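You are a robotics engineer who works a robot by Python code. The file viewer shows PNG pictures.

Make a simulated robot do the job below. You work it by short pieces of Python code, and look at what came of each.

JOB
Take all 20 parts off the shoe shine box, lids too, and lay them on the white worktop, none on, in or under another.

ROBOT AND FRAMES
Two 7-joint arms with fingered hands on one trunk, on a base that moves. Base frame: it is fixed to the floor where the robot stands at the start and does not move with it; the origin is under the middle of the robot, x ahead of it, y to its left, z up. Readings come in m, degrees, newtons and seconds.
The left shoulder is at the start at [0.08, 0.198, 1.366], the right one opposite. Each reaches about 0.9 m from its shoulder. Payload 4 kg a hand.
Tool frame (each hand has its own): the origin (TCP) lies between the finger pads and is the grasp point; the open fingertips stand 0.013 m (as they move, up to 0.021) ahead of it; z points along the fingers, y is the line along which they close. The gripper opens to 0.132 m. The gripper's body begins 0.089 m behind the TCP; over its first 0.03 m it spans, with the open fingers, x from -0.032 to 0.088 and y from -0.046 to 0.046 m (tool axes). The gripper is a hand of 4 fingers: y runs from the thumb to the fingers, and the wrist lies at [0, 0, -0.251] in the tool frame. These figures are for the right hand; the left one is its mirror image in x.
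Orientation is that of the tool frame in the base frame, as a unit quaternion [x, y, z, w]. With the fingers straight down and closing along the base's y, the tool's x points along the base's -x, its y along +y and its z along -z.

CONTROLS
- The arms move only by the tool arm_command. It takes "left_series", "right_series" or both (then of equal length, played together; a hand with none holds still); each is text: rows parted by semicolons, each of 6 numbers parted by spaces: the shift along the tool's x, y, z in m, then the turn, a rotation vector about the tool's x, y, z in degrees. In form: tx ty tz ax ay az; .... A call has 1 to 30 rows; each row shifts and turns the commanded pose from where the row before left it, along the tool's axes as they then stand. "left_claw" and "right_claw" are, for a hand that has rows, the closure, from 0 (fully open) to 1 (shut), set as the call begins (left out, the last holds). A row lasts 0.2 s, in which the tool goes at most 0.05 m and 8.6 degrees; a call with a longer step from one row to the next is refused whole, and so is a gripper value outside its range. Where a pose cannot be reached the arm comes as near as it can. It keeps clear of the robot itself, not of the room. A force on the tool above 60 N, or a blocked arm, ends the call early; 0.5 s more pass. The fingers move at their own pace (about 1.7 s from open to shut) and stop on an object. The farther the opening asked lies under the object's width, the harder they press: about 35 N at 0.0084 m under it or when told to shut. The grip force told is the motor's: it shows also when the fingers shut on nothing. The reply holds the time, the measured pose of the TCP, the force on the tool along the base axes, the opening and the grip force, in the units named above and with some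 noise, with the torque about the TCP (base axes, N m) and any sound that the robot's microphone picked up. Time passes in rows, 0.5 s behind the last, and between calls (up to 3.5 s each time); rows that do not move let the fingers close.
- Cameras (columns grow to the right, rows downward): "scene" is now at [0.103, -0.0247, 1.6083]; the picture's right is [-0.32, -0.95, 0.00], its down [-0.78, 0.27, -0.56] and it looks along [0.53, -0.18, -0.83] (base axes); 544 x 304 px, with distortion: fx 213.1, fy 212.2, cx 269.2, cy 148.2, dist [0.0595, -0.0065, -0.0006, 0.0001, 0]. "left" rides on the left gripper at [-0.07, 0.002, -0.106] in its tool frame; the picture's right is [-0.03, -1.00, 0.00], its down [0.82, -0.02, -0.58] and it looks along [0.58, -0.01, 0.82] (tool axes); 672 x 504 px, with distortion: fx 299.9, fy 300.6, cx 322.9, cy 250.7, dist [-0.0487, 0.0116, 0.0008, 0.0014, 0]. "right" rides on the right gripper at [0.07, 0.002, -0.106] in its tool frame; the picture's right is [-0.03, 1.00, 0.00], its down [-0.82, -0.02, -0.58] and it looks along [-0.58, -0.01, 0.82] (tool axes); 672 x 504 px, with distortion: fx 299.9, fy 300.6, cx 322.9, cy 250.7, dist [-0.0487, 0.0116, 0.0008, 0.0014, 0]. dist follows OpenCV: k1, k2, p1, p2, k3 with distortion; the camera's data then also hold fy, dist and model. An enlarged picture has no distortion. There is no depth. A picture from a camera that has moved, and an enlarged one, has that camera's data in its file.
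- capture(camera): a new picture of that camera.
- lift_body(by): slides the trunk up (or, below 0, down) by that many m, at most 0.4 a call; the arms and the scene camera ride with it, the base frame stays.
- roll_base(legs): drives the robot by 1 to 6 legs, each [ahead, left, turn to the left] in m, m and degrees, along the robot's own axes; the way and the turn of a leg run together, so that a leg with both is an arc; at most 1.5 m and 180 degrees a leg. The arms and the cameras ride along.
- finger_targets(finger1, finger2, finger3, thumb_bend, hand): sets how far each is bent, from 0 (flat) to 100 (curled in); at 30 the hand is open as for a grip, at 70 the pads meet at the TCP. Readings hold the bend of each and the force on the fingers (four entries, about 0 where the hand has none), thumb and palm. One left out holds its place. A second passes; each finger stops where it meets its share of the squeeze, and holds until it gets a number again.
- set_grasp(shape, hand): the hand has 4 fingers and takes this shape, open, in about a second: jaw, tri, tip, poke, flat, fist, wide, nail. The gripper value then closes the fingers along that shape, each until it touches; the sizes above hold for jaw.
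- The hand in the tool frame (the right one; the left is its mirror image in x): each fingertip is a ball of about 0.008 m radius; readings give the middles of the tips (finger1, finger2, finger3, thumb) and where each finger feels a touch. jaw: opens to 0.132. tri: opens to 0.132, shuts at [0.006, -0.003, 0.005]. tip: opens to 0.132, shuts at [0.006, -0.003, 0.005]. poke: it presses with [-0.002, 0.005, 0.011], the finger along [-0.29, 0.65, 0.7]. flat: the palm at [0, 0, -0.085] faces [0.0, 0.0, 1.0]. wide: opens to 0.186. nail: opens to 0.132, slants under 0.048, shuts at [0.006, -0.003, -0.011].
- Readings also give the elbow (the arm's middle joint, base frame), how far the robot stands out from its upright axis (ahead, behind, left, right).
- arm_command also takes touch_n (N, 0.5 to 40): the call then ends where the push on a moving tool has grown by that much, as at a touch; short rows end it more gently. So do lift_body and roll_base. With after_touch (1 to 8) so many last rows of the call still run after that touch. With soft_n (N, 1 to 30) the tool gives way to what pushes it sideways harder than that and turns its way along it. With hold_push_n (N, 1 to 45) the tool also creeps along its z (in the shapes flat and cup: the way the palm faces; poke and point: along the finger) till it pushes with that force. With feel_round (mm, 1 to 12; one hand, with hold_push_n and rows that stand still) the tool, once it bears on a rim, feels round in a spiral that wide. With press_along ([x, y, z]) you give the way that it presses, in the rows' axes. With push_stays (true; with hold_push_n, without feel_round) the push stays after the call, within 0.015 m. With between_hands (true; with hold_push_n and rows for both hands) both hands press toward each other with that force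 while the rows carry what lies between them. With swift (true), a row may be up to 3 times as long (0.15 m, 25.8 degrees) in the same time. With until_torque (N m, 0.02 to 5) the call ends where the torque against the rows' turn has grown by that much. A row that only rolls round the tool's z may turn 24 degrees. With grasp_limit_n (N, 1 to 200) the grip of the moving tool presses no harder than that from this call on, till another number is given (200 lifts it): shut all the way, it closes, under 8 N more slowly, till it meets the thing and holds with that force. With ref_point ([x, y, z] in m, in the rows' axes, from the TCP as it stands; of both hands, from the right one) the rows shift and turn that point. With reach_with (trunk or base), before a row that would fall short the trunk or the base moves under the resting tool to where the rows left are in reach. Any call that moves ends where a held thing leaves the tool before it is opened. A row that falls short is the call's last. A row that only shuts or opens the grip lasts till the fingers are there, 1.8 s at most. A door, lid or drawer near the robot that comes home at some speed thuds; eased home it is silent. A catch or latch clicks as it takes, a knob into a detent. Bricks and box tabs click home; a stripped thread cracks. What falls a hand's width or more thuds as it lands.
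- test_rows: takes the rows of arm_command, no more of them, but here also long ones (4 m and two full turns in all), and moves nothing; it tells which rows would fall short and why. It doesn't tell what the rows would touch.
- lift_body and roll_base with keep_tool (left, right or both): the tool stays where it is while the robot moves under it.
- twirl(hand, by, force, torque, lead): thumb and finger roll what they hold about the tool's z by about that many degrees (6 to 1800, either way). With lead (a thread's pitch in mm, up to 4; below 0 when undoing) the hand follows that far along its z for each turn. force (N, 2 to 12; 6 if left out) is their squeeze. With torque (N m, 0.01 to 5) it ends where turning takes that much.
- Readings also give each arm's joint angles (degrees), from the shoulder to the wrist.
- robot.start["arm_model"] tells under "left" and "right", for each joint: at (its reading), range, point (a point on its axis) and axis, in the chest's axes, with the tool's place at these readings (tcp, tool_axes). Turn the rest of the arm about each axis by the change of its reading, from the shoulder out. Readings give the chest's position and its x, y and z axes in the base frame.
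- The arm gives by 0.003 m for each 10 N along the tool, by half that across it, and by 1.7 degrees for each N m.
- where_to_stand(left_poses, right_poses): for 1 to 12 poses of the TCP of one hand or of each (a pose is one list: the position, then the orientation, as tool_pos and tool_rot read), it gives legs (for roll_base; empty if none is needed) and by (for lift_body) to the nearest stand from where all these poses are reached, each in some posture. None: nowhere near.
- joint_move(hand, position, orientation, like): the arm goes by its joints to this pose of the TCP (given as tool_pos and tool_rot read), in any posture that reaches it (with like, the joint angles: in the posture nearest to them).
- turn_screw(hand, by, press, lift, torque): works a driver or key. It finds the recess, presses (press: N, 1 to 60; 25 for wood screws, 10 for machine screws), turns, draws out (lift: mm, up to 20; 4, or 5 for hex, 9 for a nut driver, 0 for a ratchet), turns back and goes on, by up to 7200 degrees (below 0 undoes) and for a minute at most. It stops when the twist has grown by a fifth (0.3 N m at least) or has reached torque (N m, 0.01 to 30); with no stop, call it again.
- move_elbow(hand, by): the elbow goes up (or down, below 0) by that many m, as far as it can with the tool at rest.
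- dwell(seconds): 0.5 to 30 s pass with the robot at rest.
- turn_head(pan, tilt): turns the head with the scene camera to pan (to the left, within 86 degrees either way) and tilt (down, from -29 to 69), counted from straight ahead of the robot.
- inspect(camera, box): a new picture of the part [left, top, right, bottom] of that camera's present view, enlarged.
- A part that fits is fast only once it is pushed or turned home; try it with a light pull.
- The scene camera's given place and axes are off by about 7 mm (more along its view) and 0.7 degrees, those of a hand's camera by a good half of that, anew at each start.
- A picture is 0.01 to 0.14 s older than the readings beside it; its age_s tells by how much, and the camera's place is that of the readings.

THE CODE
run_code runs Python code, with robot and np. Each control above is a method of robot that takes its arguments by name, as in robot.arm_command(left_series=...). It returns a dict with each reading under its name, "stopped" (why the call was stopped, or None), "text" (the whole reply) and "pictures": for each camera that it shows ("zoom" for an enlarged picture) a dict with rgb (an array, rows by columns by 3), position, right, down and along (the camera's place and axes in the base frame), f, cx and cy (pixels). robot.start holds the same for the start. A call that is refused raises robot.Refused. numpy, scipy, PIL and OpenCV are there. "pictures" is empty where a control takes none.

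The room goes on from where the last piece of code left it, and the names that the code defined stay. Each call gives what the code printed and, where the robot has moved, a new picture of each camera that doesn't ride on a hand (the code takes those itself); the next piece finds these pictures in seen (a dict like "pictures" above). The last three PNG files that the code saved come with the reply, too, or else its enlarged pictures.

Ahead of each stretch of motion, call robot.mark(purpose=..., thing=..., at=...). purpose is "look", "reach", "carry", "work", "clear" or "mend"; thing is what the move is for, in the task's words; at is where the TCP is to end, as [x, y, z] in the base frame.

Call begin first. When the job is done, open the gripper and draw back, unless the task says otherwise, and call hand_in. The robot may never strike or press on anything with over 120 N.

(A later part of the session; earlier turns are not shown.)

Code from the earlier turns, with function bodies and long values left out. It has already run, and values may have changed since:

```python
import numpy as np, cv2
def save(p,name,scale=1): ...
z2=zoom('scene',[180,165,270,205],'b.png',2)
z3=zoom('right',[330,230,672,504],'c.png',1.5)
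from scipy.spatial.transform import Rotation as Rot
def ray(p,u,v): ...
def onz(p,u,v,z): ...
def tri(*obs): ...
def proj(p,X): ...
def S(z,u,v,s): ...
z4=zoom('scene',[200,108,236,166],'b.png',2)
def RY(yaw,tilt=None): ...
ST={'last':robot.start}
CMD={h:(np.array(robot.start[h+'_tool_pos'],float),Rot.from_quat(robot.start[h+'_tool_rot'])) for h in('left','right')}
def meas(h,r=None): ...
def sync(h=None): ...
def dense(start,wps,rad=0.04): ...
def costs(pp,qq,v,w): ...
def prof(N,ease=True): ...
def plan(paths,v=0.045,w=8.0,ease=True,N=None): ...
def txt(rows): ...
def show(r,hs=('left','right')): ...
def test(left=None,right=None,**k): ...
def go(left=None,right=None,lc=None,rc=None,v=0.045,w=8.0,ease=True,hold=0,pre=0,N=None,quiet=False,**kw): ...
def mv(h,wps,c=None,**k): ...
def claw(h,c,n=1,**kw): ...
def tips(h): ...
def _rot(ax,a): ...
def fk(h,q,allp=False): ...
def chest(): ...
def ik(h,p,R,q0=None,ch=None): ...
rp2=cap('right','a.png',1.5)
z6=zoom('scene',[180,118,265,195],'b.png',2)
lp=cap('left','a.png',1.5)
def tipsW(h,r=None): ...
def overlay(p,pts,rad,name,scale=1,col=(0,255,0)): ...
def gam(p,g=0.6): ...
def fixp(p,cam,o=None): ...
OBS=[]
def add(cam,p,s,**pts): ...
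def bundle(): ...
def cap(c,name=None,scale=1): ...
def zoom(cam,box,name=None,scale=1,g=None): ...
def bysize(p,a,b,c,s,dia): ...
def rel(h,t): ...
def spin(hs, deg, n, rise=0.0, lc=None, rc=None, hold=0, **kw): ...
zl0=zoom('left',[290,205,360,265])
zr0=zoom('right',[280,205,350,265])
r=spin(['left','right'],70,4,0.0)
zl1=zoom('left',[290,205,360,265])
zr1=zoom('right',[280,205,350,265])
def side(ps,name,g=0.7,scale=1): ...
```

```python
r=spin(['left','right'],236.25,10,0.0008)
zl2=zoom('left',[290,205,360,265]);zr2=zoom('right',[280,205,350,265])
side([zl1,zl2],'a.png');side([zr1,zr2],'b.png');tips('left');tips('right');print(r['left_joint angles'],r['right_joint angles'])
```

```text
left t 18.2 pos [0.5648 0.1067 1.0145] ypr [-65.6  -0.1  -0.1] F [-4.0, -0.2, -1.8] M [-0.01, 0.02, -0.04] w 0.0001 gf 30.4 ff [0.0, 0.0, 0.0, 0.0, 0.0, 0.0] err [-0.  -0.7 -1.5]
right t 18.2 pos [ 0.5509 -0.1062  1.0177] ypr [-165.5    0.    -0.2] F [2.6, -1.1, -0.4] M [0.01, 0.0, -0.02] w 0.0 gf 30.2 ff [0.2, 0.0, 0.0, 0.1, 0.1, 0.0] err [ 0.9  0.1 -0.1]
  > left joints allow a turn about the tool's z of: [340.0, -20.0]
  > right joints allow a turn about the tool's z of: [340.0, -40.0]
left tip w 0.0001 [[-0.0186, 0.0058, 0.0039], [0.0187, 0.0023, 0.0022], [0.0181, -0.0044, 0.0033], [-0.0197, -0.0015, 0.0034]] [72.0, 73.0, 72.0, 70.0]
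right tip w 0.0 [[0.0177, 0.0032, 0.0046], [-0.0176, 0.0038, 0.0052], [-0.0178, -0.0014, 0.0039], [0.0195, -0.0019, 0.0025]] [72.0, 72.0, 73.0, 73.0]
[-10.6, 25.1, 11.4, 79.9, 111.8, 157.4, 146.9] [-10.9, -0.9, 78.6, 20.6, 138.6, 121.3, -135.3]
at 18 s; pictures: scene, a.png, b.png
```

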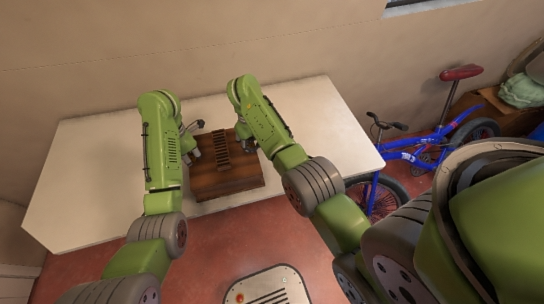

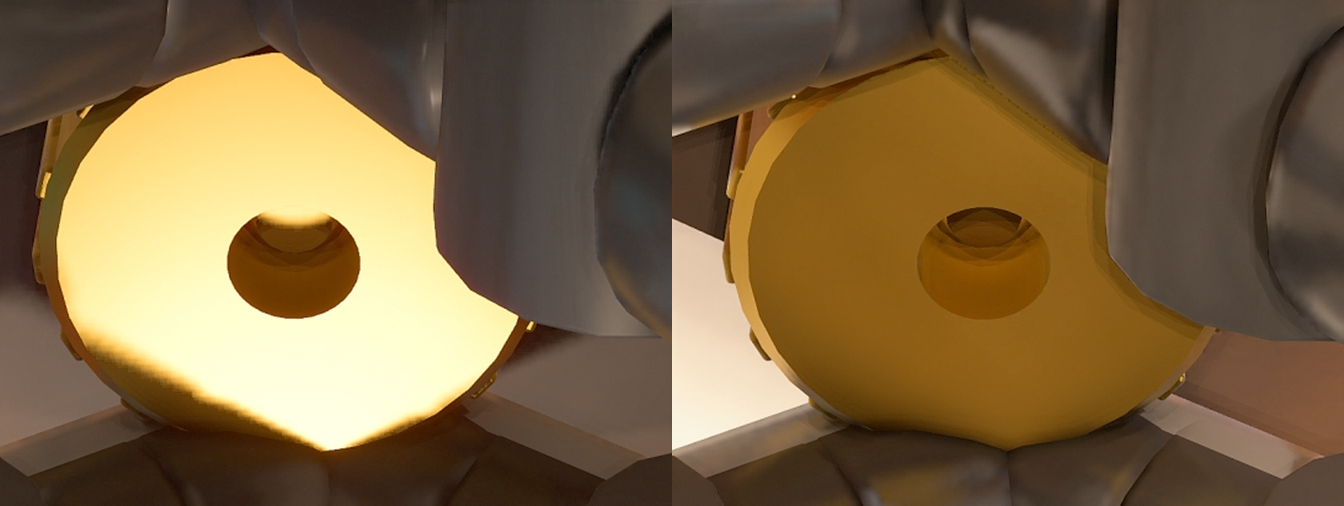

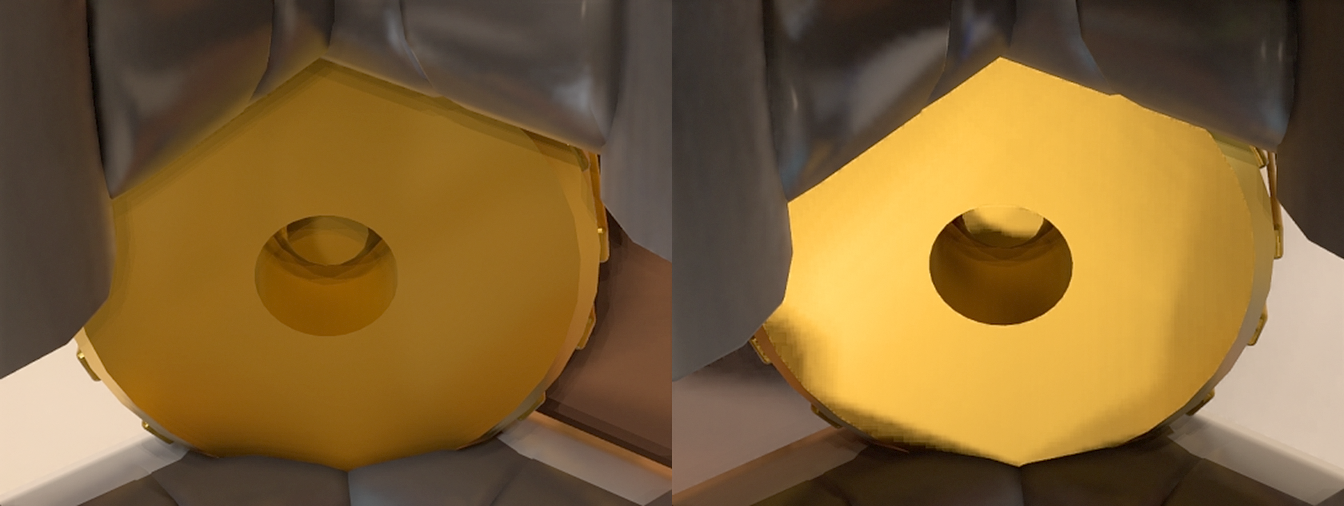

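```python
def apply_rows(h,rows):
    p,R=CMD[h]
    for r in rows:
        p=p+R.apply(r[:3]);R=R*Rot.from_rotvec(np.radians(r[3:]))
    CMD[h]=(p,R)
def rawrows(rows,lc=None,rc=None,quiet=False,**kw):
    a={h+'_series':txt(rows[h]) for h in rows}
    if lc is not None and 'left' in rows:a['left_claw']=lc
    if rc is not None and 'right' in rows:a['right_claw']=rc
    r=robot.arm_command(**a,**kw);ST['last']=r
    for h in rows: apply_rows(h,rows[h])
    if r['stopped']:
        show(r,list(rows))
        for h in rows: sync(h)
    elif not quiet: show(r,list(rows))
    return r
PULL={'left':0.0,'right':0.0}
def stroke(hs,shift,pitch=0.001,pull=0.0012,deg=312):
    n=13;back={};fw={}
    for h in hs:
        s=np.array([shift[h][0],shift[h][1],-PULL[h]+(shift[h][2] if len(shift[h])>2 else 0)])
        back[h]=np.vstack([np.zeros((1,6)),np.r_[CMD[h][1].inv().apply(s),0,0,0],np.tile([0,0,0,0,0,deg/n],(n,1))])
    r=rawrows(back,0.85,0.85,quiet=True)
    if r['stopped']: return r
    for h in hs:
        f=np.tile([0,0,-pitch*deg/360/n,0,0,-deg/n],(n,1));f[-4:,2]-=pull/4;PULL[h]=pull
        fw[h]=np.vstack([np.zeros((1,6)),f,np.zeros((2,6))])
    r=rawrows(fw,1.0,1.0,quiet=True)
    for h in hs: print(h,r['time'],r[h+'_tool_pos'],'meanF',r.get(h+'_mean force'),'M',r[h+'_moment'],'gf',r[h+'_grip_force'],r[h+'_finger forces'])
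    return r
r=stroke(['left','right'],{'left':[-0.0004,0],'right':[0.0003,-0.0002]})
zl3=zoom('left',[290,205,360,265]);zr3=zoom('right',[280,205,350,265])
side([zl2,zl3],'a.png');side([zr2,zr3],'b.png');print(r['text'])
```

```text
left 27.5 [0.5648, 0.1074, 1.0181] meanF [2.2, 1.83, -0.05] M [-0.02, 0.01, 0.02] gf 30.5 [0.1, 0.1, 0.0, 0.0, 0.1, 0.0]
right 27.5 [0.5516, -0.1057, 1.0198] meanF [-1.63, -0.28, -1.78] M [0.02, -0.05, 0.0] gf 30.3 [0.1, 0.1, 0.1, 0.0, 0.0, 0.0]
time: 27.5
left_tool_pos: [0.5648, 0.1074, 1.0181]
left_tool_rot: [0.541, 0.841, 0.0, -0.003]
left_contact_force: [1.8, 1.7, 0.4]
left_mean force: [2.2, 1.83, -0.05]
left_moment: [-0.02, 0.01, 0.02]
left_grip_width: 0.0001
left_grip_force: 30.5
left_shape: tip
left_bend: [71.0, 71.0, 72.0, 70.0]
left_finger forces: [0.1, 0.1, 0.0, 0.0, 0.1, 0.0]
left_fingertips: [[-0.0177, 0.0046, 0.0046], [0.018, 0.0044, 0.0044], [0.0185, -0.0036, 0.0031], [-0.0189, -0.0044, 0.0047]]
left_joint angles: [-10.7, 26.4, 9.3, 81.1, 110.1, 159.2, 145.3]
left_elbow: [0.2779, 0.16, 1.1673]
right_tool_pos: [0.5516, -0.1057, 1.0198]
right_tool_rot: [0.992, 0.124, 0.0, 0.0]
right_contact_force: [-1.9, 0.2, -2.5]
right_mean force: [-1.63, -0.28, -1.78]
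right_moment: [0.02, -0.05, 0.0]
right_grip_width: 0.0001
right_grip_force: 30.3
right_shape: tip
right_bend: [71.0, 72.0, 71.0, 70.0]
right_finger forces: [0.1, 0.1, 0.1, 0.0, 0.0, 0.0]
right_fingertips: [[0.0184, 0.0068, 0.0055], [-0.0179, 0.0029, 0.0047], [-0.0177, -0.006, 0.0048], [0.019, -0.0019, 0.0038]]
right_joint angles: [-10.9, -0.8, 78.6, 20.6, 138.4, 121.4, -135.0]
right_elbow: [0.2476, -0.1661, 1.263]
left joints allow a turn about the tool's z of: [340.0, -30.0]
right joints allow a turn about the tool's z of: [340.0, -40.0]
trunk travel left (down, up): [-0.84, 0.0]
robot x, y, heading: [0.0015, 0.0004, 0.1]
stands out: [0.647, 0.275, 0.277, 0.277]
chest position: [0.0056, 0.0004, 1.4316]
chest axes: [[1.0, 0.0, -0.0035], [0.0, 1.0, -0.0002], [0.0035, 0.0002, 1.0]]
head pan, tilt: [-19.0, 55.8]
at 28 s; pictures: scene, a.png, b.png
```

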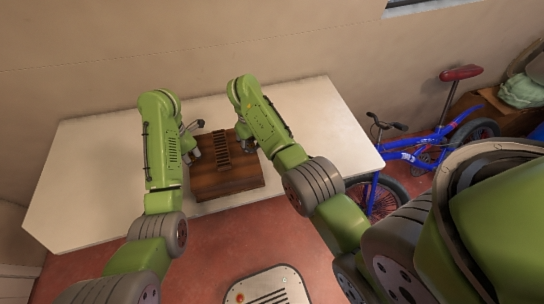

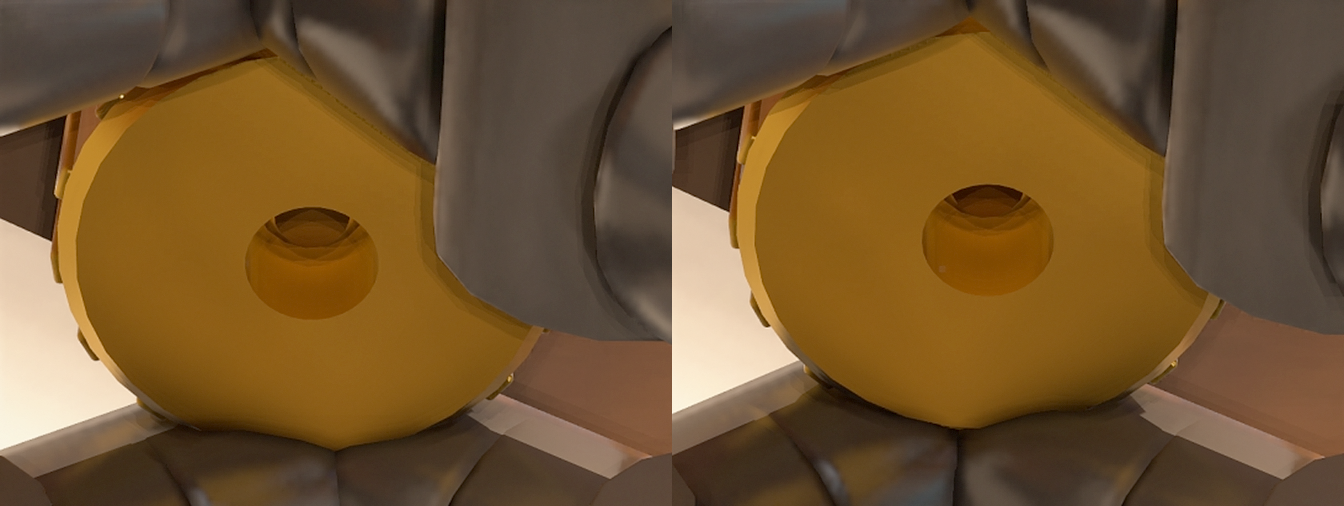

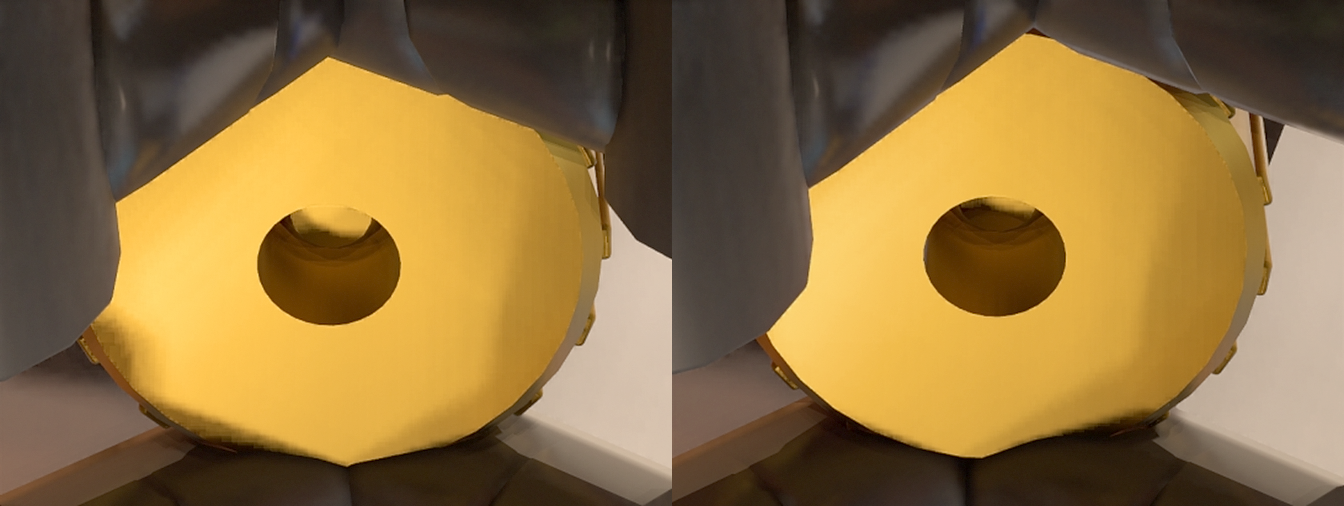

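```python
BOX={'left':[290,205,360,265],'right':[280,205,350,265]}
def stroke2(hs,shift,pitch=0.001,pull=0.002,deg=312):
    n=13;back={};fw={}
    for h in hs:
        s=np.array(shift[h],float)+[0,0,-PULL[h]]
        back[h]=np.vstack([np.zeros((1,6)),np.r_[CMD[h][1].inv().apply(s),0,0,0],np.tile([0,0,0,0,0,deg/n],(n,1))]);PULL[h]=0
    r=rawrows(back,0.85,0.85,quiet=True)
    if r['stopped']: return None
    for h in hs: fw[h]=np.vstack([np.zeros((1,6)),np.tile([0,0,-pitch*deg/360/n,0,0,-deg/n],(n,1)),np.zeros((2,6))])
    r=rawrows(fw,1.0,1.0,quiet=True)
    if r['stopped']: return None
    A={h:zoom(h,BOX[h]) for h in hs}
    r2=rawrows({h:np.array([[0,0,-pull,0,0,0],[0]*6,[0]*6]) for h in hs},quiet=True)
    B={h:zoom(h,BOX[h]) for h in hs};out={}
    for h in hs:
        PULL[h]=pull
        f1=np.array(r[h+'_mean force']);f2=np.array(r2[h+'_mean force'])
        print(h,r2['time'],r[h+'_tool_pos'],r2[h+'_tool_pos'],'F',f1,'->',f2,'gf',r2[h+'_grip_force']);out[h]=(f1,f2)
        side([A[h],B[h]],h+'.png',scale=0.8)
    return out
o=stroke2(['left','right'],{'left':[0.0001,0.0002,-0.0005],'right':[-0.0001,0,0]})
```

```text
left 37.1 [0.5651, 0.1071, 1.0184] [0.5661, 0.1085, 1.0189] F [-0.8   2.36  0.  ] -> [-0.76  2.21 -2.74] gf 30.2
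right 37.1 [0.5523, -0.1064, 1.0194] [0.5516, -0.1068, 1.0195] F [-0.95 -1.75 -0.2 ] -> [-0.78 -0.84 -1.88] gf 30.0
at 37 s; pictures: scene, left.png, right.png
```

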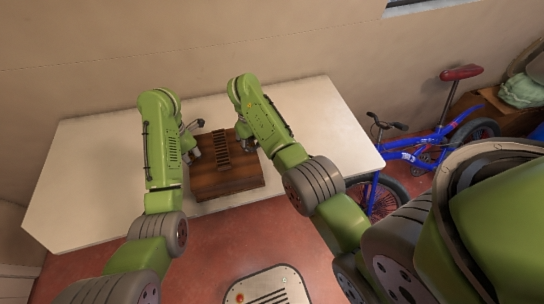

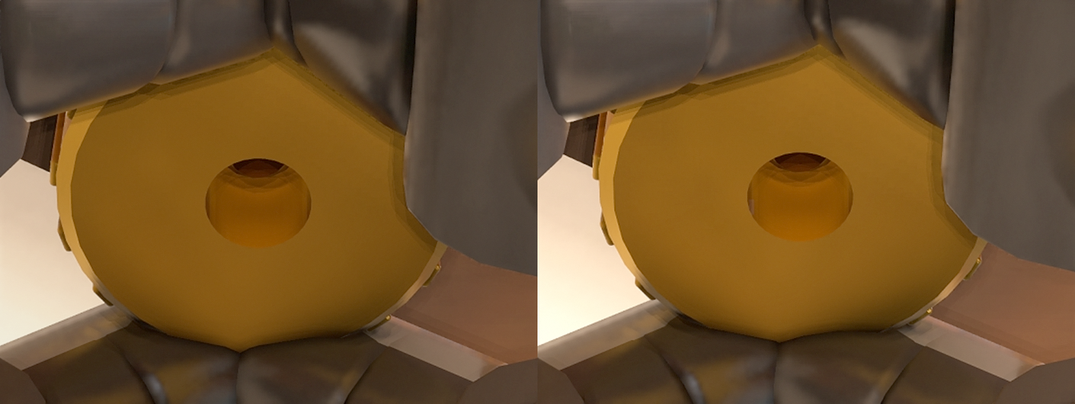

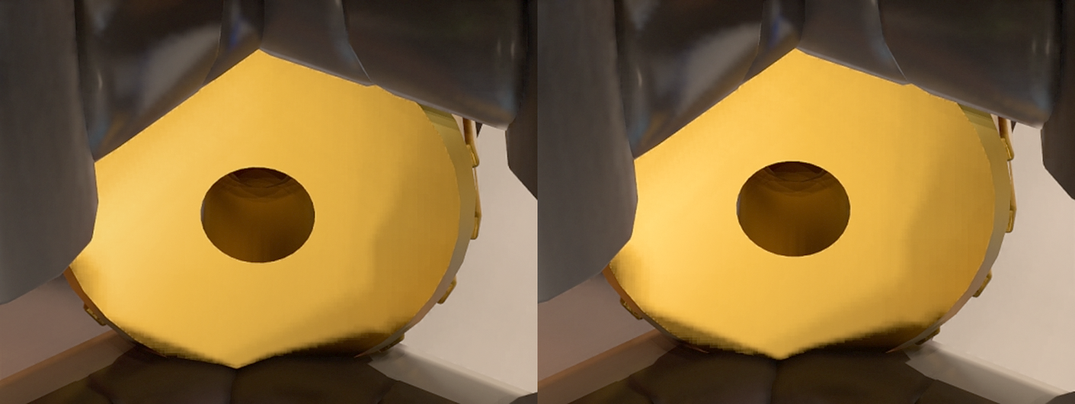

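```python
def undo(hs,o,maxn=4):
    for k in range(maxn):
        sh={h:[o[h][0][0]*0.00008,o[h][0][1]*0.00008,o[h][0][2]*0.0002] for h in hs}
        o=stroke2(hs,sh,pitch=0.0012)
        if o is None: return None
        if any(o[h][1][2]-o[h][0][2]>-1.0 for h in hs): break
    return o
o=undo(['left','right'],o,3)
```

```text
left 47.0 [0.5658, 0.1072, 1.0192] [0.5655, 0.1073, 1.0205] F [1.26 2.58 0.1 ] -> [ 1.43  1.55 -2.6 ] gf 30.3
right 47.0 [0.5523, -0.1058, 1.02] [0.5525, -0.1066, 1.0207] F [-0.56 -2.24 -0.23] -> [-1.69 -2.35 -3.17] gf 30.0
left 57.0 [0.5646, 0.1068, 1.0203] [0.5649, 0.1058, 1.0225] F [-0.83  0.91  0.15] -> [ 0.    0.21 -0.29] gf 21.1
right 57.0 [0.5506, -0.1068, 1.0212] [0.5519, -0.1072, 1.0246] F [0.18 0.38 0.23] -> [-0.1   0.26 -0.23] gf 30.5
at 57 s; pictures: scene, left.png, right.png
```

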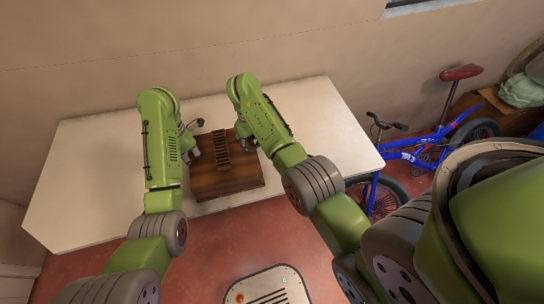

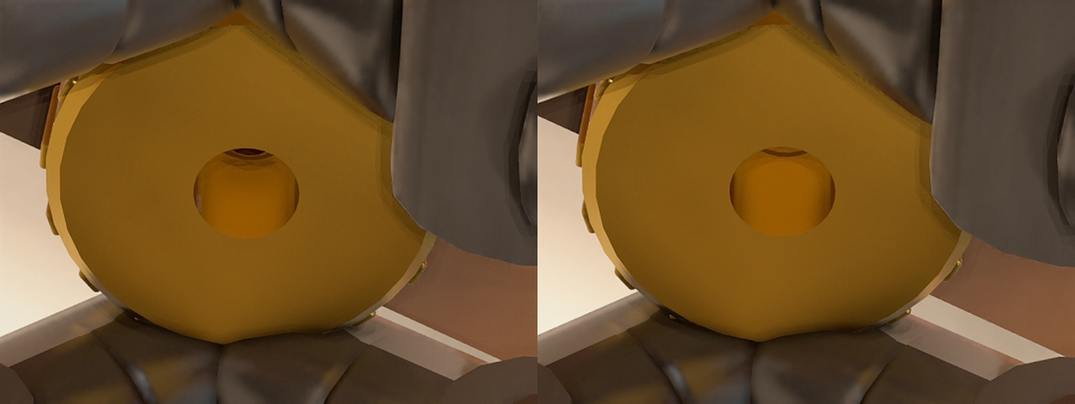

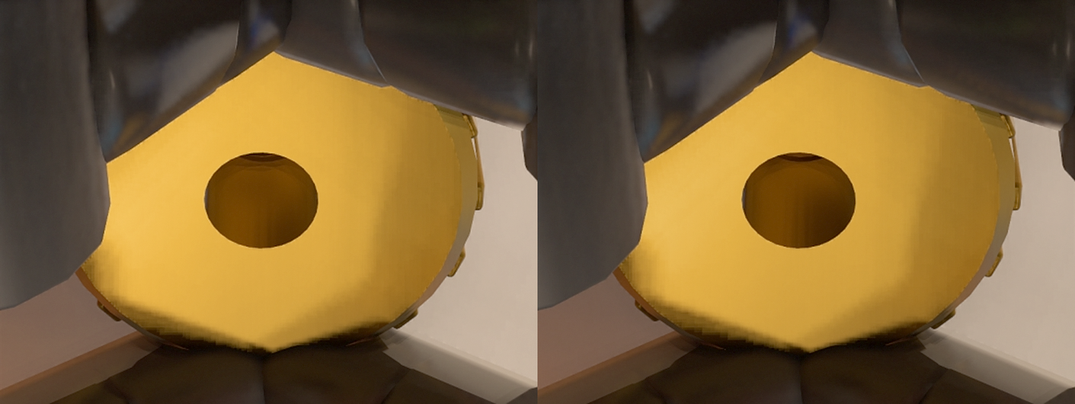

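```python
robot.mark(purpose='carry',thing='both thumb nuts',at=[0.64,-0.19,0.89])
r=go([(CMD['left'][0]+[0,0,0.022],None)],[(CMD['right'][0]+[0,0,0.022],None)],v=0.008,touch_n=4)
F=lambda p,c: fixp(p.get('raw',p),c)
print(tri(S(F(z3,'right'),124,77,1.5),S(F(rp2,'right'),526,329,1.5),S(F(z2,'scene'),1024,222,2)))
for zt in(0.86,0.87,0.88,0.89):
    print(zt,'edge right cam',onz(F(rp2,'right'),300/1.5,258/1.5,zt),onz(F(rp2,'right'),700/1.5,269/1.5,zt),'scene',onz(*S(F(z2,'scene'),400,519,2),zt),onz(*S(F(z2,'scene'),900,397,2),zt),'left cam',onz(*S(F(lp,'left'),148,0,1.5),zt),onz(*S(F(lp,'left'),215,222,1.5),zt))
lp=cap('left','a.png',1.3);rp=cap('right','b.png',1.3)
z8=zoom('scene',[0,170,130,304],'c.png',2)
```

```text
left t 58.5 pos [0.5668 0.1074 1.0454] ypr [-65.8   0.3  -0. ] F [0.2, 0.1, -0.3] M [-0.01, 0.0, 0.0] w 0.0 gf 21.4 ff [0.1, 0.1, 0.0, 0.1, 0.0, 0.0] err [ 2.3 -0.6  2.1]
right t 58.5 pos [ 0.5526 -0.107   1.0459] ypr [-165.9    0.1   -0.2] F [-0.5, 0.3, -0.5] M [-0.02, -0.01, 0.01] w 0.0 gf 30.1 ff [0.0, 0.0, 0.1, 0.0, 0.1, 0.1] err [ 2.5 -0.2  0.4]
  > left joints allow a turn about the tool's z of: [340.0, -30.0]
  > right joints allow a turn about the tool's z of: [340.0, -40.0]
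(array([ 0.4332, -0.1226,  0.9   ]), [0.0002, 0.0004, 0.0005])
0.86 edge right cam [ 0.3985 -0.2712  0.86  ] [ 0.4121 -0.0027  0.86  ] scene [0.4172 0.074  0.86  ] [ 0.4079 -0.0749  0.86  ] left cam [0.3864 0.2208 0.86  ] [0.3781 0.0963 0.86  ]
0.87 edge right cam [ 0.3949 -0.2668  0.87  ] [ 0.408  -0.0077  0.87  ] scene [0.413  0.0726 0.87  ] [ 0.4038 -0.0742  0.87  ] left cam [0.3923 0.2195 0.87  ] [0.3843 0.0989 0.87  ]
0.88 edge right cam [ 0.3912 -0.2624  0.88  ] [ 0.4039 -0.0127  0.88  ] scene [0.4088 0.0712 0.88  ] [ 0.3997 -0.0736  0.88  ] left cam [0.3983 0.2182 0.88  ] [0.3905 0.1015 0.88  ]
0.89 edge right cam [ 0.3876 -0.258   0.89  ] [ 0.3999 -0.0176  0.89  ] scene [0.4046 0.0698 0.89  ] [ 0.3957 -0.073   0.89  ] left cam [0.4042 0.2169 0.89  ] [0.3967 0.1041 0.89  ]
at 58 s; pictures: scene, a.png, b.png, c.png
```

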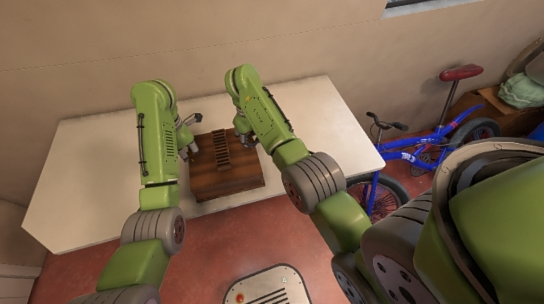

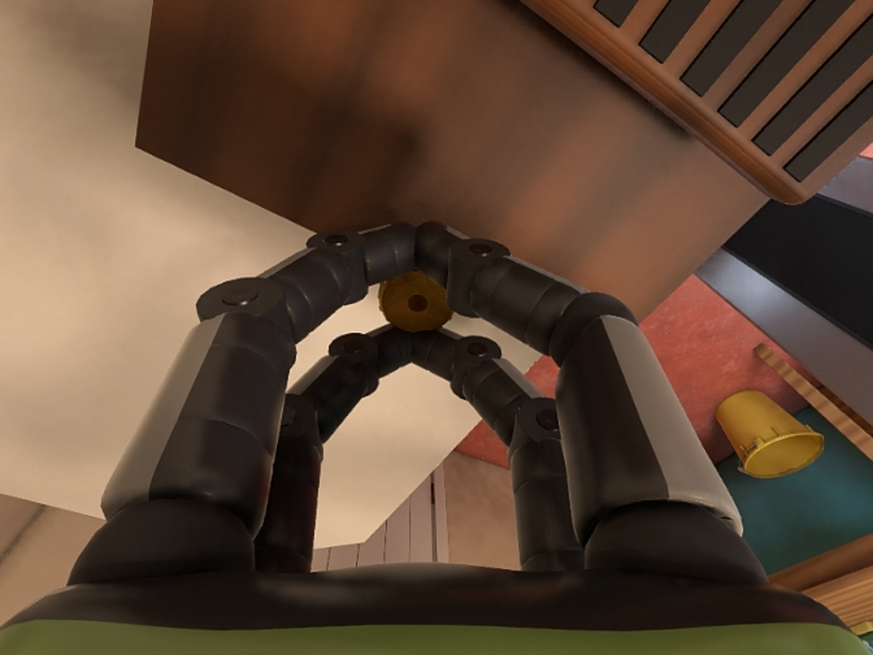

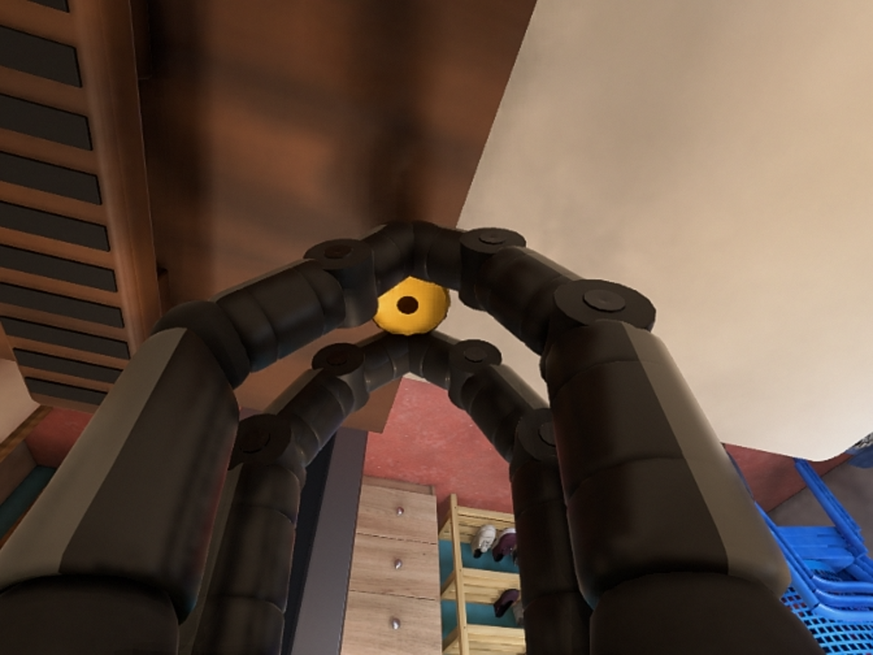

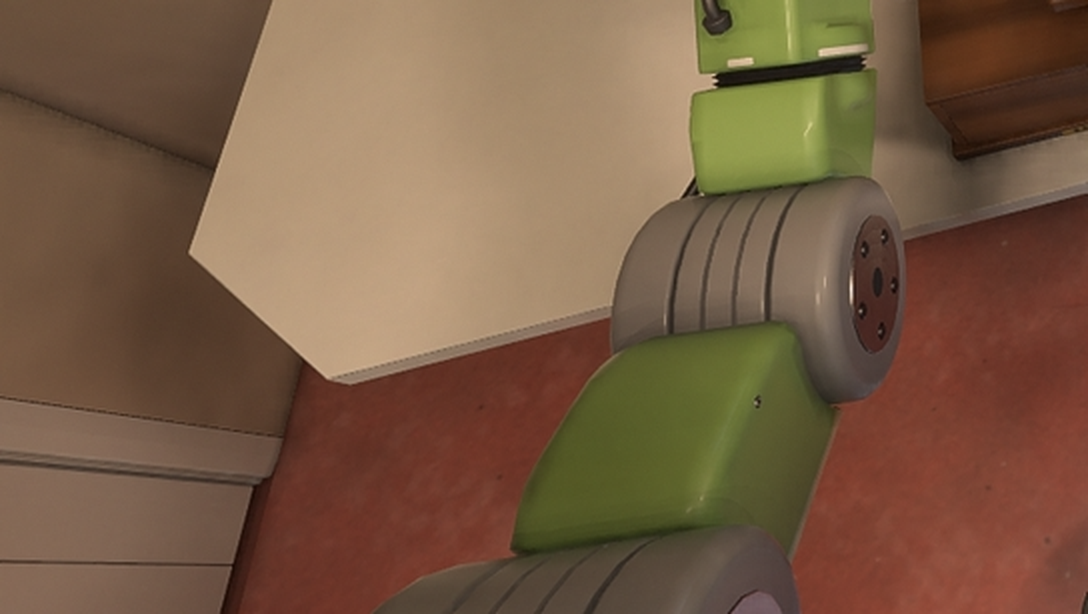

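```python
sc=cap('scene')
for n,(u,v) in dict(BL=(60,120),BR=(326,75),FR=(385,165),FL=(52,254),L=(21,228)).items(): print(n,onz(sc,u,v,0.9))
print(onz(*S(z8,190,253,2),0.9),onz(*S(z8,328,379,2),0.9))
q0=[-10,-30,70,75,112,155,35]
for z in (0.915,1.0,1.06,1.10,1.14):
    print('z',z)
    for y in (0.1,0,-0.1,-0.2,-0.3,-0.4,-0.5,-0.6):
        print('%5.2f'%y,' '.join('%.2f'%x if ik('right',[x,y,z],RY(0),q0)[1]<1 else ' -- ' for x in np.arange(0.28,0.72,0.03)))
```

```text
BL [1.0273 0.6483 0.9   ]
BR [ 0.9596 -0.6435  0.9   ]
FR [ 0.3701 -0.6106  0.9   ]
FL [0.427  0.5679 0.9   ]
L [0.546  0.6739 0.9   ]
[0.5521 0.6744 0.9   ] [0.4265 0.5631 0.9   ]
z 0.915
 0.10 0.28 0.31 0.34 0.37 0.40 0.43 0.46 0.49 0.52 0.55 0.58  --   --   --   -- 
 0.00 0.28 0.31 0.34 0.37 0.40 0.43 0.46 0.49 0.52 0.55 0.58 0.61 0.64  --   -- 
-0.10 0.28 0.31 0.34 0.37 0.40 0.43 0.46 0.49 0.52 0.55 0.58 0.61 0.64  --   -- 
-0.20 0.28 0.31 0.34 0.37 0.40 0.43 0.46 0.49 0.52 0.55 0.58 0.61 0.64 0.67  -- 
-0.30 0.28 0.31 0.34 0.37 0.40 0.43 0.46 0.49 0.52 0.55 0.58 0.61 0.64  --   -- 
-0.40 0.28 0.31 0.34 0.37 0.40 0.43 0.46 0.49 0.52 0.55 0.58 0.61 0.64  --   -- 
-0.50 0.28 0.31 0.34 0.37 0.40 0.43 0.46 0.49 0.52 0.55 0.58  --   --   --   -- 
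-0.60 0.28 0.31 0.34 0.37 0.40 0.43 0.46 0.49  --   --   --   --   --   --   -- 
z 1.0
 0.10 0.28 0.31 0.34 0.37 0.40 0.43 0.46 0.49 0.52 0.55 0.58 0.61  --   --   -- 
 0.00 0.28 0.31 0.34 0.37 0.40 0.43 0.46 0.49 0.52 0.55 0.58 0.61 0.64 0.67  -- 
-0.10 0.28 0.31 0.34 0.37 0.40 0.43 0.46 0.49 0.52 0.55 0.58 0.61 0.64 0.67  -- 
-0.20 0.28 0.31 0.34 0.37 0.40 0.43 0.46 0.49 0.52 0.55 0.58 0.61 0.64 0.67 0.70
-0.30 0.28 0.31 0.34 0.37 0.40 0.43 0.46 0.49 0.52 0.55 0.58 0.61 0.64 0.67  -- 
-0.40 0.28 0.31 0.34 0.37 0.40 0.43 0.46 0.49 0.52 0.55 0.58 0.61 0.64 0.67  -- 
-0.50 0.28 0.31 0.34 0.37 0.40 0.43 0.46 0.49 0.52 0.55 0.58 0.61  --   --   -- 
-0.60 0.28 0.31 0.34 0.37 0.40 0.43 0.46 0.49 0.52 0.55  --   --   --   --   -- 
z 1.06
 0.10 0.28 0.31 0.34 0.37 0.40 0.43 0.46 0.49 0.52 0.55 0.58 0.61 0.64  --   -- 
 0.00 0.28 0.31 0.34 0.37 0.40 0.43 0.46 0.49 0.52 0.55 0.58 0.61 0.64 0.67  -- 
-0.10 0.28 0.31 0.34 0.37 0.40 0.43 0.46 0.49 0.52 0.55 0.58 0.61 0.64 0.67 0.70
-0.20  --  0.31 0.34 0.37 0.40 0.43 0.46 0.49 0.52 0.55 0.58 0.61 0.64 0.67 0.70
-0.30 0.28 0.31 0.34 0.37 0.40 0.43 0.46 0.49 0.52 0.55 0.58 0.61 0.64 0.67 0.70
-0.40 0.28 0.31 0.34 0.37 0.40 0.43 0.46 0.49 0.52 0.55 0.58 0.61 0.64 0.67  -- 
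-0.50 0.28 0.31 0.34 0.37 0.40 0.43 0.46 0.49 0.52 0.55 0.58 0.61 0.64  --   -- 
-0.60 0.28 0.31 0.34 0.37 0.40 0.43 0.46 0.49 0.52 0.55  --   --   --   --   -- 
z 1.1
 0.10  --  0.31 0.34 0.37 0.40 0.43 0.46 0.49 0.52 0.55 0.58 0.61 0.64  --   -- 
 0.00  --   --   --   --  0.40 0.43 0.46 0.49 0.52 0.55 0.58 0.61 0.64 0.67  -- 
-0.10  --   --   --   --   --   --  0.46 0.49 0.52 0.55 0.58 0.61 0.64 0.67 0.70
-0.20  --   --   --   --   --   --  0.46 0.49 0.52 0.55 0.58 0.61 0.64 0.67 0.70
-0.30  --   --   --   --   --   --  0.46 0.49 0.52 0.55 0.58 0.61 0.64 0.67 0.70
-0.40  --   --   --   --  0.40 0.43 0.46 0.49 0.52 0.55 0.58 0.61 0.64 0.67  -- 
-0.50  --  0.31 0.34 0.37 0.40 0.43 0.46 0.49 0.52 0.55 0.58 0.61 0.64  --   -- 
-0.60 0.28 0.31 0.34 0.37 0.40 0.43 0.46 0.49 0.52 0.55 0.58  --   --   --   -- 
z 1.14
 0.10  --   --   --   --  0.40 0.43 0.46 0.49 0.52 0.55 0.58 0.61 0.64  --   -- 
 0.00  --   --   --   --   --   --   --  0.49 0.52 0.55 0.58 0.61 0.64 0.67 0.70
-0.10  --   --   --   --   --   --   --   --  0.52 0.55 0.58 0.61 0.64 0.67 0.70
-0.20  --   --   --   --   --   --   --   --  0.52 0.55 0.58 0.61 0.64 0.67 0.70
-0.30  --   --   --   --   --   --   --   --  0.52 0.55 0.58 0.61 0.64 0.67 0.70
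-0.40  --   --   --   --   --   --  0.46 0.49 0.52 0.55 0.58 0.61 0.64 0.67  -- 
-0.50  --   --   --   --  0.40 0.43 0.46 0.49 0.52 0.55 0.58 0.61 0.64  --   -- 
-0.60 0.28 0.31 0.34 0.37 0.40 0.43 0.46 0.49 0.52 0.55 0.58  --   --   --   --
at 58 s; pictures: none, as the robot has not moved
```

```python
robot.mark(purpose='carry',thing='both thumb nuts',at=[0.735,-0.195,0.917])
r=robot.roll_base(legs=[[0.10,0,0]]);ST['last']=r;sync();show(r);print(r['robot x, y, heading'])
Lp=[([0.735,0.19,1.045],RY(235)),([0.745,0.195,0.97],RY(195)),([0.745,0.195,0.928],RY(176))]
Rp=[([0.725,-0.19,1.045],RY(140)),([0.735,-0.195,0.97],RY(103)),([0.735,-0.195,0.928],RY(86))]
test(Lp,Rp)
```

```text
left t 60.4 pos [0.6691 0.1054 1.0463] ypr [-65.9   0.4  -0.1] F [0.7, -0.4, 0.1] M [0.0, 0.0, 0.01] w 0.0 gf 21.1 ff [0.1, 0.0, 0.0, 0.1, 0.0, 0.1] err [0. 0. 0.]
right t 60.4 pos [ 0.6559 -0.107   1.045 ] ypr [-166.     0.    -0.2] F [0.3, -0.1, 0.3] M [-0.03, 0.02, -0.03] w 0.0 gf 30.2 ff [0.1, 0.0, 0.0, 0.0, 0.1, 0.0] err [0. 0. 0.]
[0.102, -0.0022, -0.2]
rows 17 every row is in reach
left fingertips at the last pose, as now bent (base frame): [[0.724, 0.192, 0.923], [0.76, 0.189, 0.922], [0.761, 0.195, 0.923], [0.724, 0.198, 0.924]]
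right fingertips at the last pose, as now bent (base frame): [[0.728, -0.214, 0.927], [0.731, -0.178, 0.926], [0.737, -0.179, 0.926], [0.733, -0.215, 0.928]]
at 60 s; pictures: scene
```

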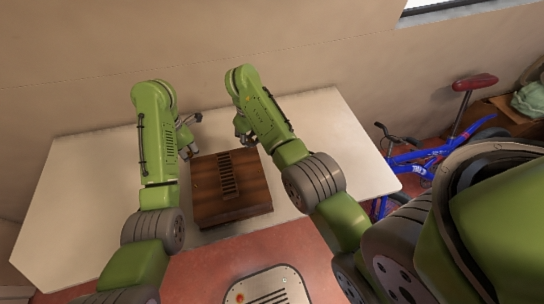

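```python
r=go(Lp,Rp)
r=go([([0.745,0.195,0.912],None)],[([0.735,-0.195,0.912],None)],v=0.003,touch_n=1.5,ease=False)
zl=zoom('left',[230,160,420,310],'a.png',1,0.8);zr=zoom('right',[220,160,410,310],'b.png',1,0.8)
```

```text
left t 64.8 pos [0.7433 0.1938 0.927 ] ypr [176.1   0.2   0.1] F [0.5, 0.7, -0.8] M [-0.01, -0.03, -0.04] w 0.0 gf 21.3 ff [0.0, 0.0, 0.1, 0.0, 0.0, 0.0] err [-1.7 -1.2 -1. ]
right t 64.8 pos [ 0.7343 -0.1974  0.9295] ypr [86.2  0.2 -0.1] F [-0.4, 1.0, -0.7] M [-0.02, 0.01, 0.01] w 0.0 gf 29.9 ff [0.0, 0.0, 0.1, 0.0, 0.1, 0.0] err [-0.7 -2.4  1.5]
  > left joints allow a turn about the tool's z of: [230.0, -120.0]
  > right joints allow a turn about the tool's z of: [200.0, -140.0]
STOPPED: stopped in row 6 (right hand): the force on the tool changed by as much as was asked; the commanded pose now lies on the row's line, as far along as the tool got
left t 66.5 pos [0.7439 0.1947 0.9166] ypr [176.1   0.2   0.1] F [-0.7, 0.2, 0.7] M [0.02, 0.01, 0.01] w 0.0 gf 22.3 ff [0.1, 0.1, 0.0, 0.0, 0.0, 0.1] err [-1.1 -0.3  4.6]
right t 66.5 pos [ 0.7352 -0.1961  0.9174] ypr [86.2  0.2 -0.1] F [-0.5, -0.2, -0.7] M [0.02, 0.02, -0.01] w 0.0 gf 25.7 ff [0.1, 0.0, 0.0, 0.1, 0.0, 0.0] err [ 0.2 -1.1  5.4]
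  > left joints allow a turn about the tool's z of: [230.0, -120.0]
  > right joints allow a turn about the tool's z of: [200.0, -150.0]
  > stopped in row 6 (right hand): the force on the tool changed by as much as was asked; the commanded pose now lies on the row's line, as far along as the tool got
at 67 s; pictures: scene, a.png, b.png
```

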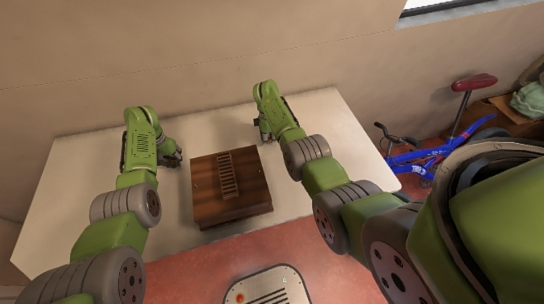

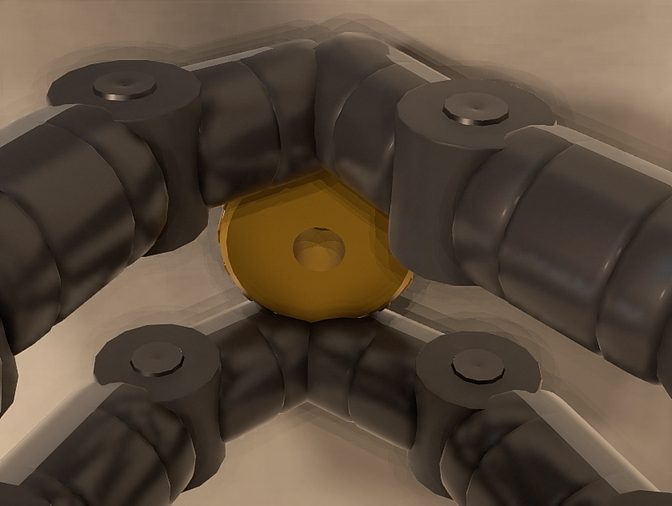

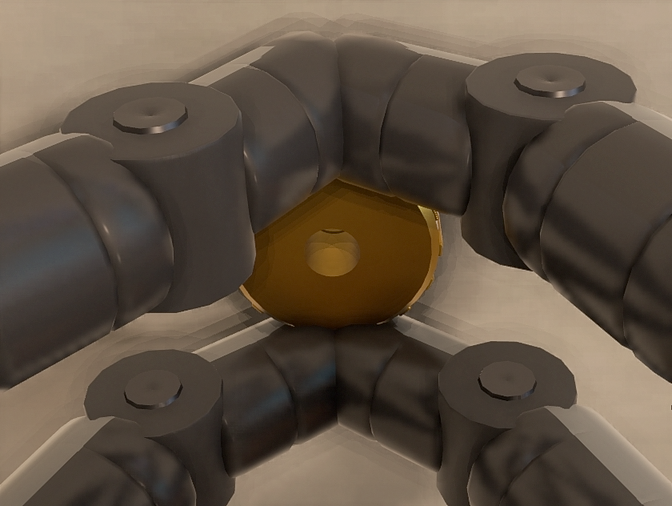

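```python
z9=zoom('scene',[185,138,280,228],'a.png',2)
lp2=[p for c,p,n,uv in OBS if c=='left' and n=='FL'][0]; lp2=fixp(lp2,'left')
print('stripe',tri(S(F(z6,'scene'),594,351,2),S(F(z4,'scene'),629,472,2)))
for z in (1.04,1.045,1.05):
    print(z,[onz(*S(F(z6,'scene'),u,v,2),z)[:2] for u,v in((458,100),(545,85),(594,351),(497,372))],[onz(*S(lp2,u,v,1.5),z)[:2] for u,v in((629,496),(613,548),(303,495),(322,546))])
```

```text
stripe (array([ 0.4846, -0.0165,  1.044 ]), [0.0001, 0.0001])
1.04 [array([0.638 , 0.0144]), array([ 0.6344, -0.0255]), array([ 0.4871, -0.0165]), array([0.4897, 0.0238])] [array([0.6347, 0.0093]), array([ 0.6324, -0.0321]), array([0.4814, 0.0164]), array([ 0.4798, -0.0242])]
1.045 [array([0.6337, 0.0141]), array([ 0.6301, -0.0255]), array([ 0.484 , -0.0166]), array([0.4866, 0.0234])] [array([0.6326, 0.0155]), array([ 0.6303, -0.0244]), array([0.4848, 0.0223]), array([ 0.4832, -0.0169])]
1.05 [array([0.6294, 0.0137]), array([ 0.6258, -0.0256]), array([ 0.4809, -0.0167]), array([0.4835, 0.023 ])] [array([0.6304, 0.0216]), array([ 0.6282, -0.0168]), array([0.4882, 0.0282]), array([ 0.4866, -0.0095])]
at 67 s; pictures: a.png
```

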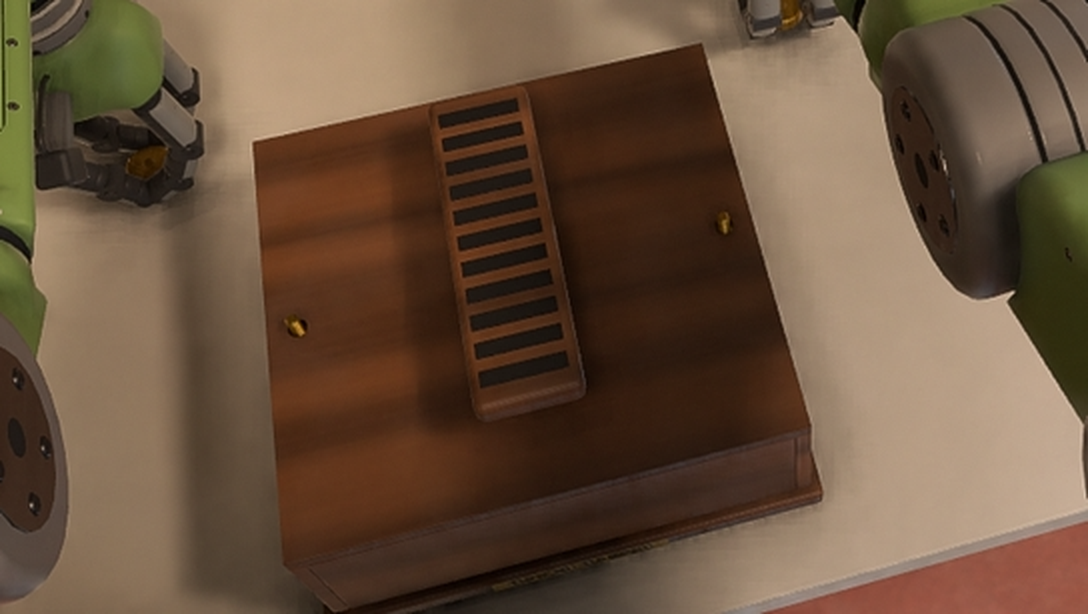

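```python
robot.mark(purpose='clear',thing='both thumb nuts',at=[0.735,-0.195,0.96])
r=go([([0.744,0.195,0.96],None)],[([0.735,-0.196,0.96],None)],lc=0.36,rc=0.5,pre=2,v=0.03,quiet=True)
robot.mark(purpose='reach',thing='box lid by its foot rest',at=[0.558,-0.001,1.042])
Lp=[([0.73,0.18,1.08],RY(177),0.07),([0.558,-0.001,1.10],RY(177)),([0.558,-0.001,1.068],RY(177))]
Rp=[([0.70,-0.22,1.04],RY(50)),([0.62,-0.25,1.06],RY(0))]
test(Lp,Rp)
r=go(Lp,Rp)
lp=cap('left','a.png',1.5)
```

```text
rows 13 every row is in reach
left fingertips at the last pose, as now bent (base frame): [[0.536, -0.051, 1.064], [0.572, -0.052, 1.064], [0.578, 0.048, 1.063], [0.542, 0.05, 1.064]]
right fingertips at the last pose, as now bent (base frame): [[0.6, -0.209, 1.056], [0.636, -0.21, 1.055], [0.635, -0.293, 1.055], [0.598, -0.291, 1.055]]
left t 72.8 pos [ 0.5567 -0.0037  1.0698] ypr [177.1  -0.2  -0.1] F [0.1, 0.9, -0.4] M [0.06, -0.01, -0.01] w 0.0852 gf 0.1 ff [0.0, 0.0, 0.0, 0.1, 0.1, 0.0] err [-1.3 -2.7  1.8]
right t 72.8 pos [ 0.6194 -0.25    1.0608] ypr [-0.2 -0.1  0.3] F [0.4, -0.2, -0.1] M [0.0, -0.03, 0.0] w 0.0669 gf 0.1 ff [0.0, 0.0, 0.1, 0.0, 0.1, 0.1] err [-0.6  0.   0.8]
  > left joints allow a turn about the tool's z of: [230.0, -130.0]
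  > right joints allow a turn about the tool's z of: [160.0, -200.0]
at 73 s; pictures: scene, a.png
```

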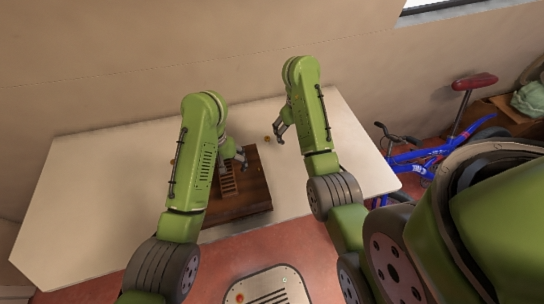

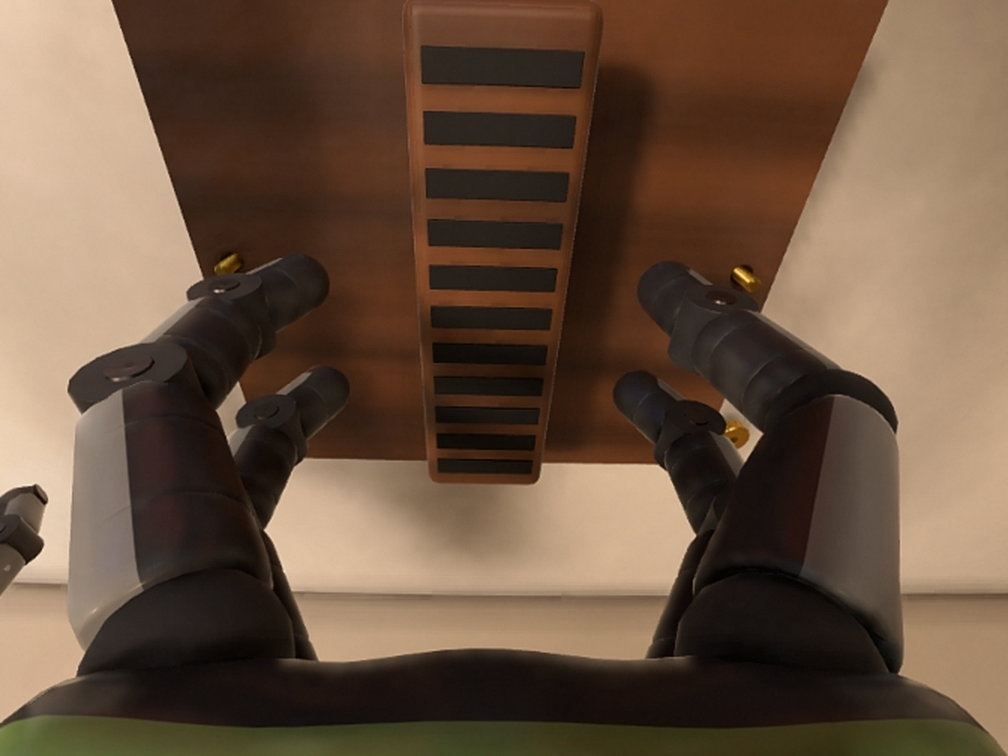

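```python
c=onz(*S(lp,491,317,1.5),1.045);print(c)
sync('left')
r=mv('left',[([c[0],c[1],1.042],RY(177))],v=0.015,quiet=True)
r=claw('left',1.0,grasp_limit_n=30)
robot.mark(purpose='carry',thing='box lid with foot rest',at=[0.66,0.50,0.95])
r=mv('left',[(CMD['left'][0]+[0,0,0.02],None)],v=0.006,touch_n=15,hold=2)
z10=zoom('scene',[170,130,290,235],'a.png',2)
```

```text
[ 0.5591 -0.0021  1.045 ]
left t 76.5 pos [0.5596 0.     1.0414] ypr [176.4   0.2  -0.1] F [0.3, -0.5, -1.0] M [-0.03, -0.04, -0.02] w 0.0444 gf 30.6 ff [26.5, 26.5, 26.3, 0.1, 27.1, 0.0] err [ 0.5  2.1 -0.6]
  > left_mean force: [-0.16, 0.08, -0.01]
  > left_touch: [[-0.0179, 0.0252, 0.005], [0.0184, 0.0248, 0.0052], [0.0176, -0.0253, 0.0056], [-0.0178, -0.025, 0.0055]]
  > right_mean force: [-0.01, 0.11, 0.11]
  > left joints allow a turn about the tool's z of: [240.0, -130.0]
left t 78.0 pos [ 0.5579 -0.0003  1.0613] ypr [176.4   0.2  -0.1] F [0.6, -0.2, -5.7] M [0.02, -0.01, 0.03] w 0.0444 gf 29.7 ff [26.5, 26.5, 26.2, 0.0, 26.9, 0.0] err [-1.2  1.8 -0.7]
  > left_mean force: [-0.22, -0.23, -5.93]
  > left_touch: [[-0.018, 0.0245, 0.0055], [0.0177, 0.0247, 0.0054], [0.0179, -0.0242, 0.0051], [-0.0174, -0.0256, 0.0047]]
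  > right_mean force: [0.74, -0.26, 0.01]
  > left joints allow a turn about the tool's z of: [230.0, -130.0]
at 78 s; pictures: scene, a.png
```

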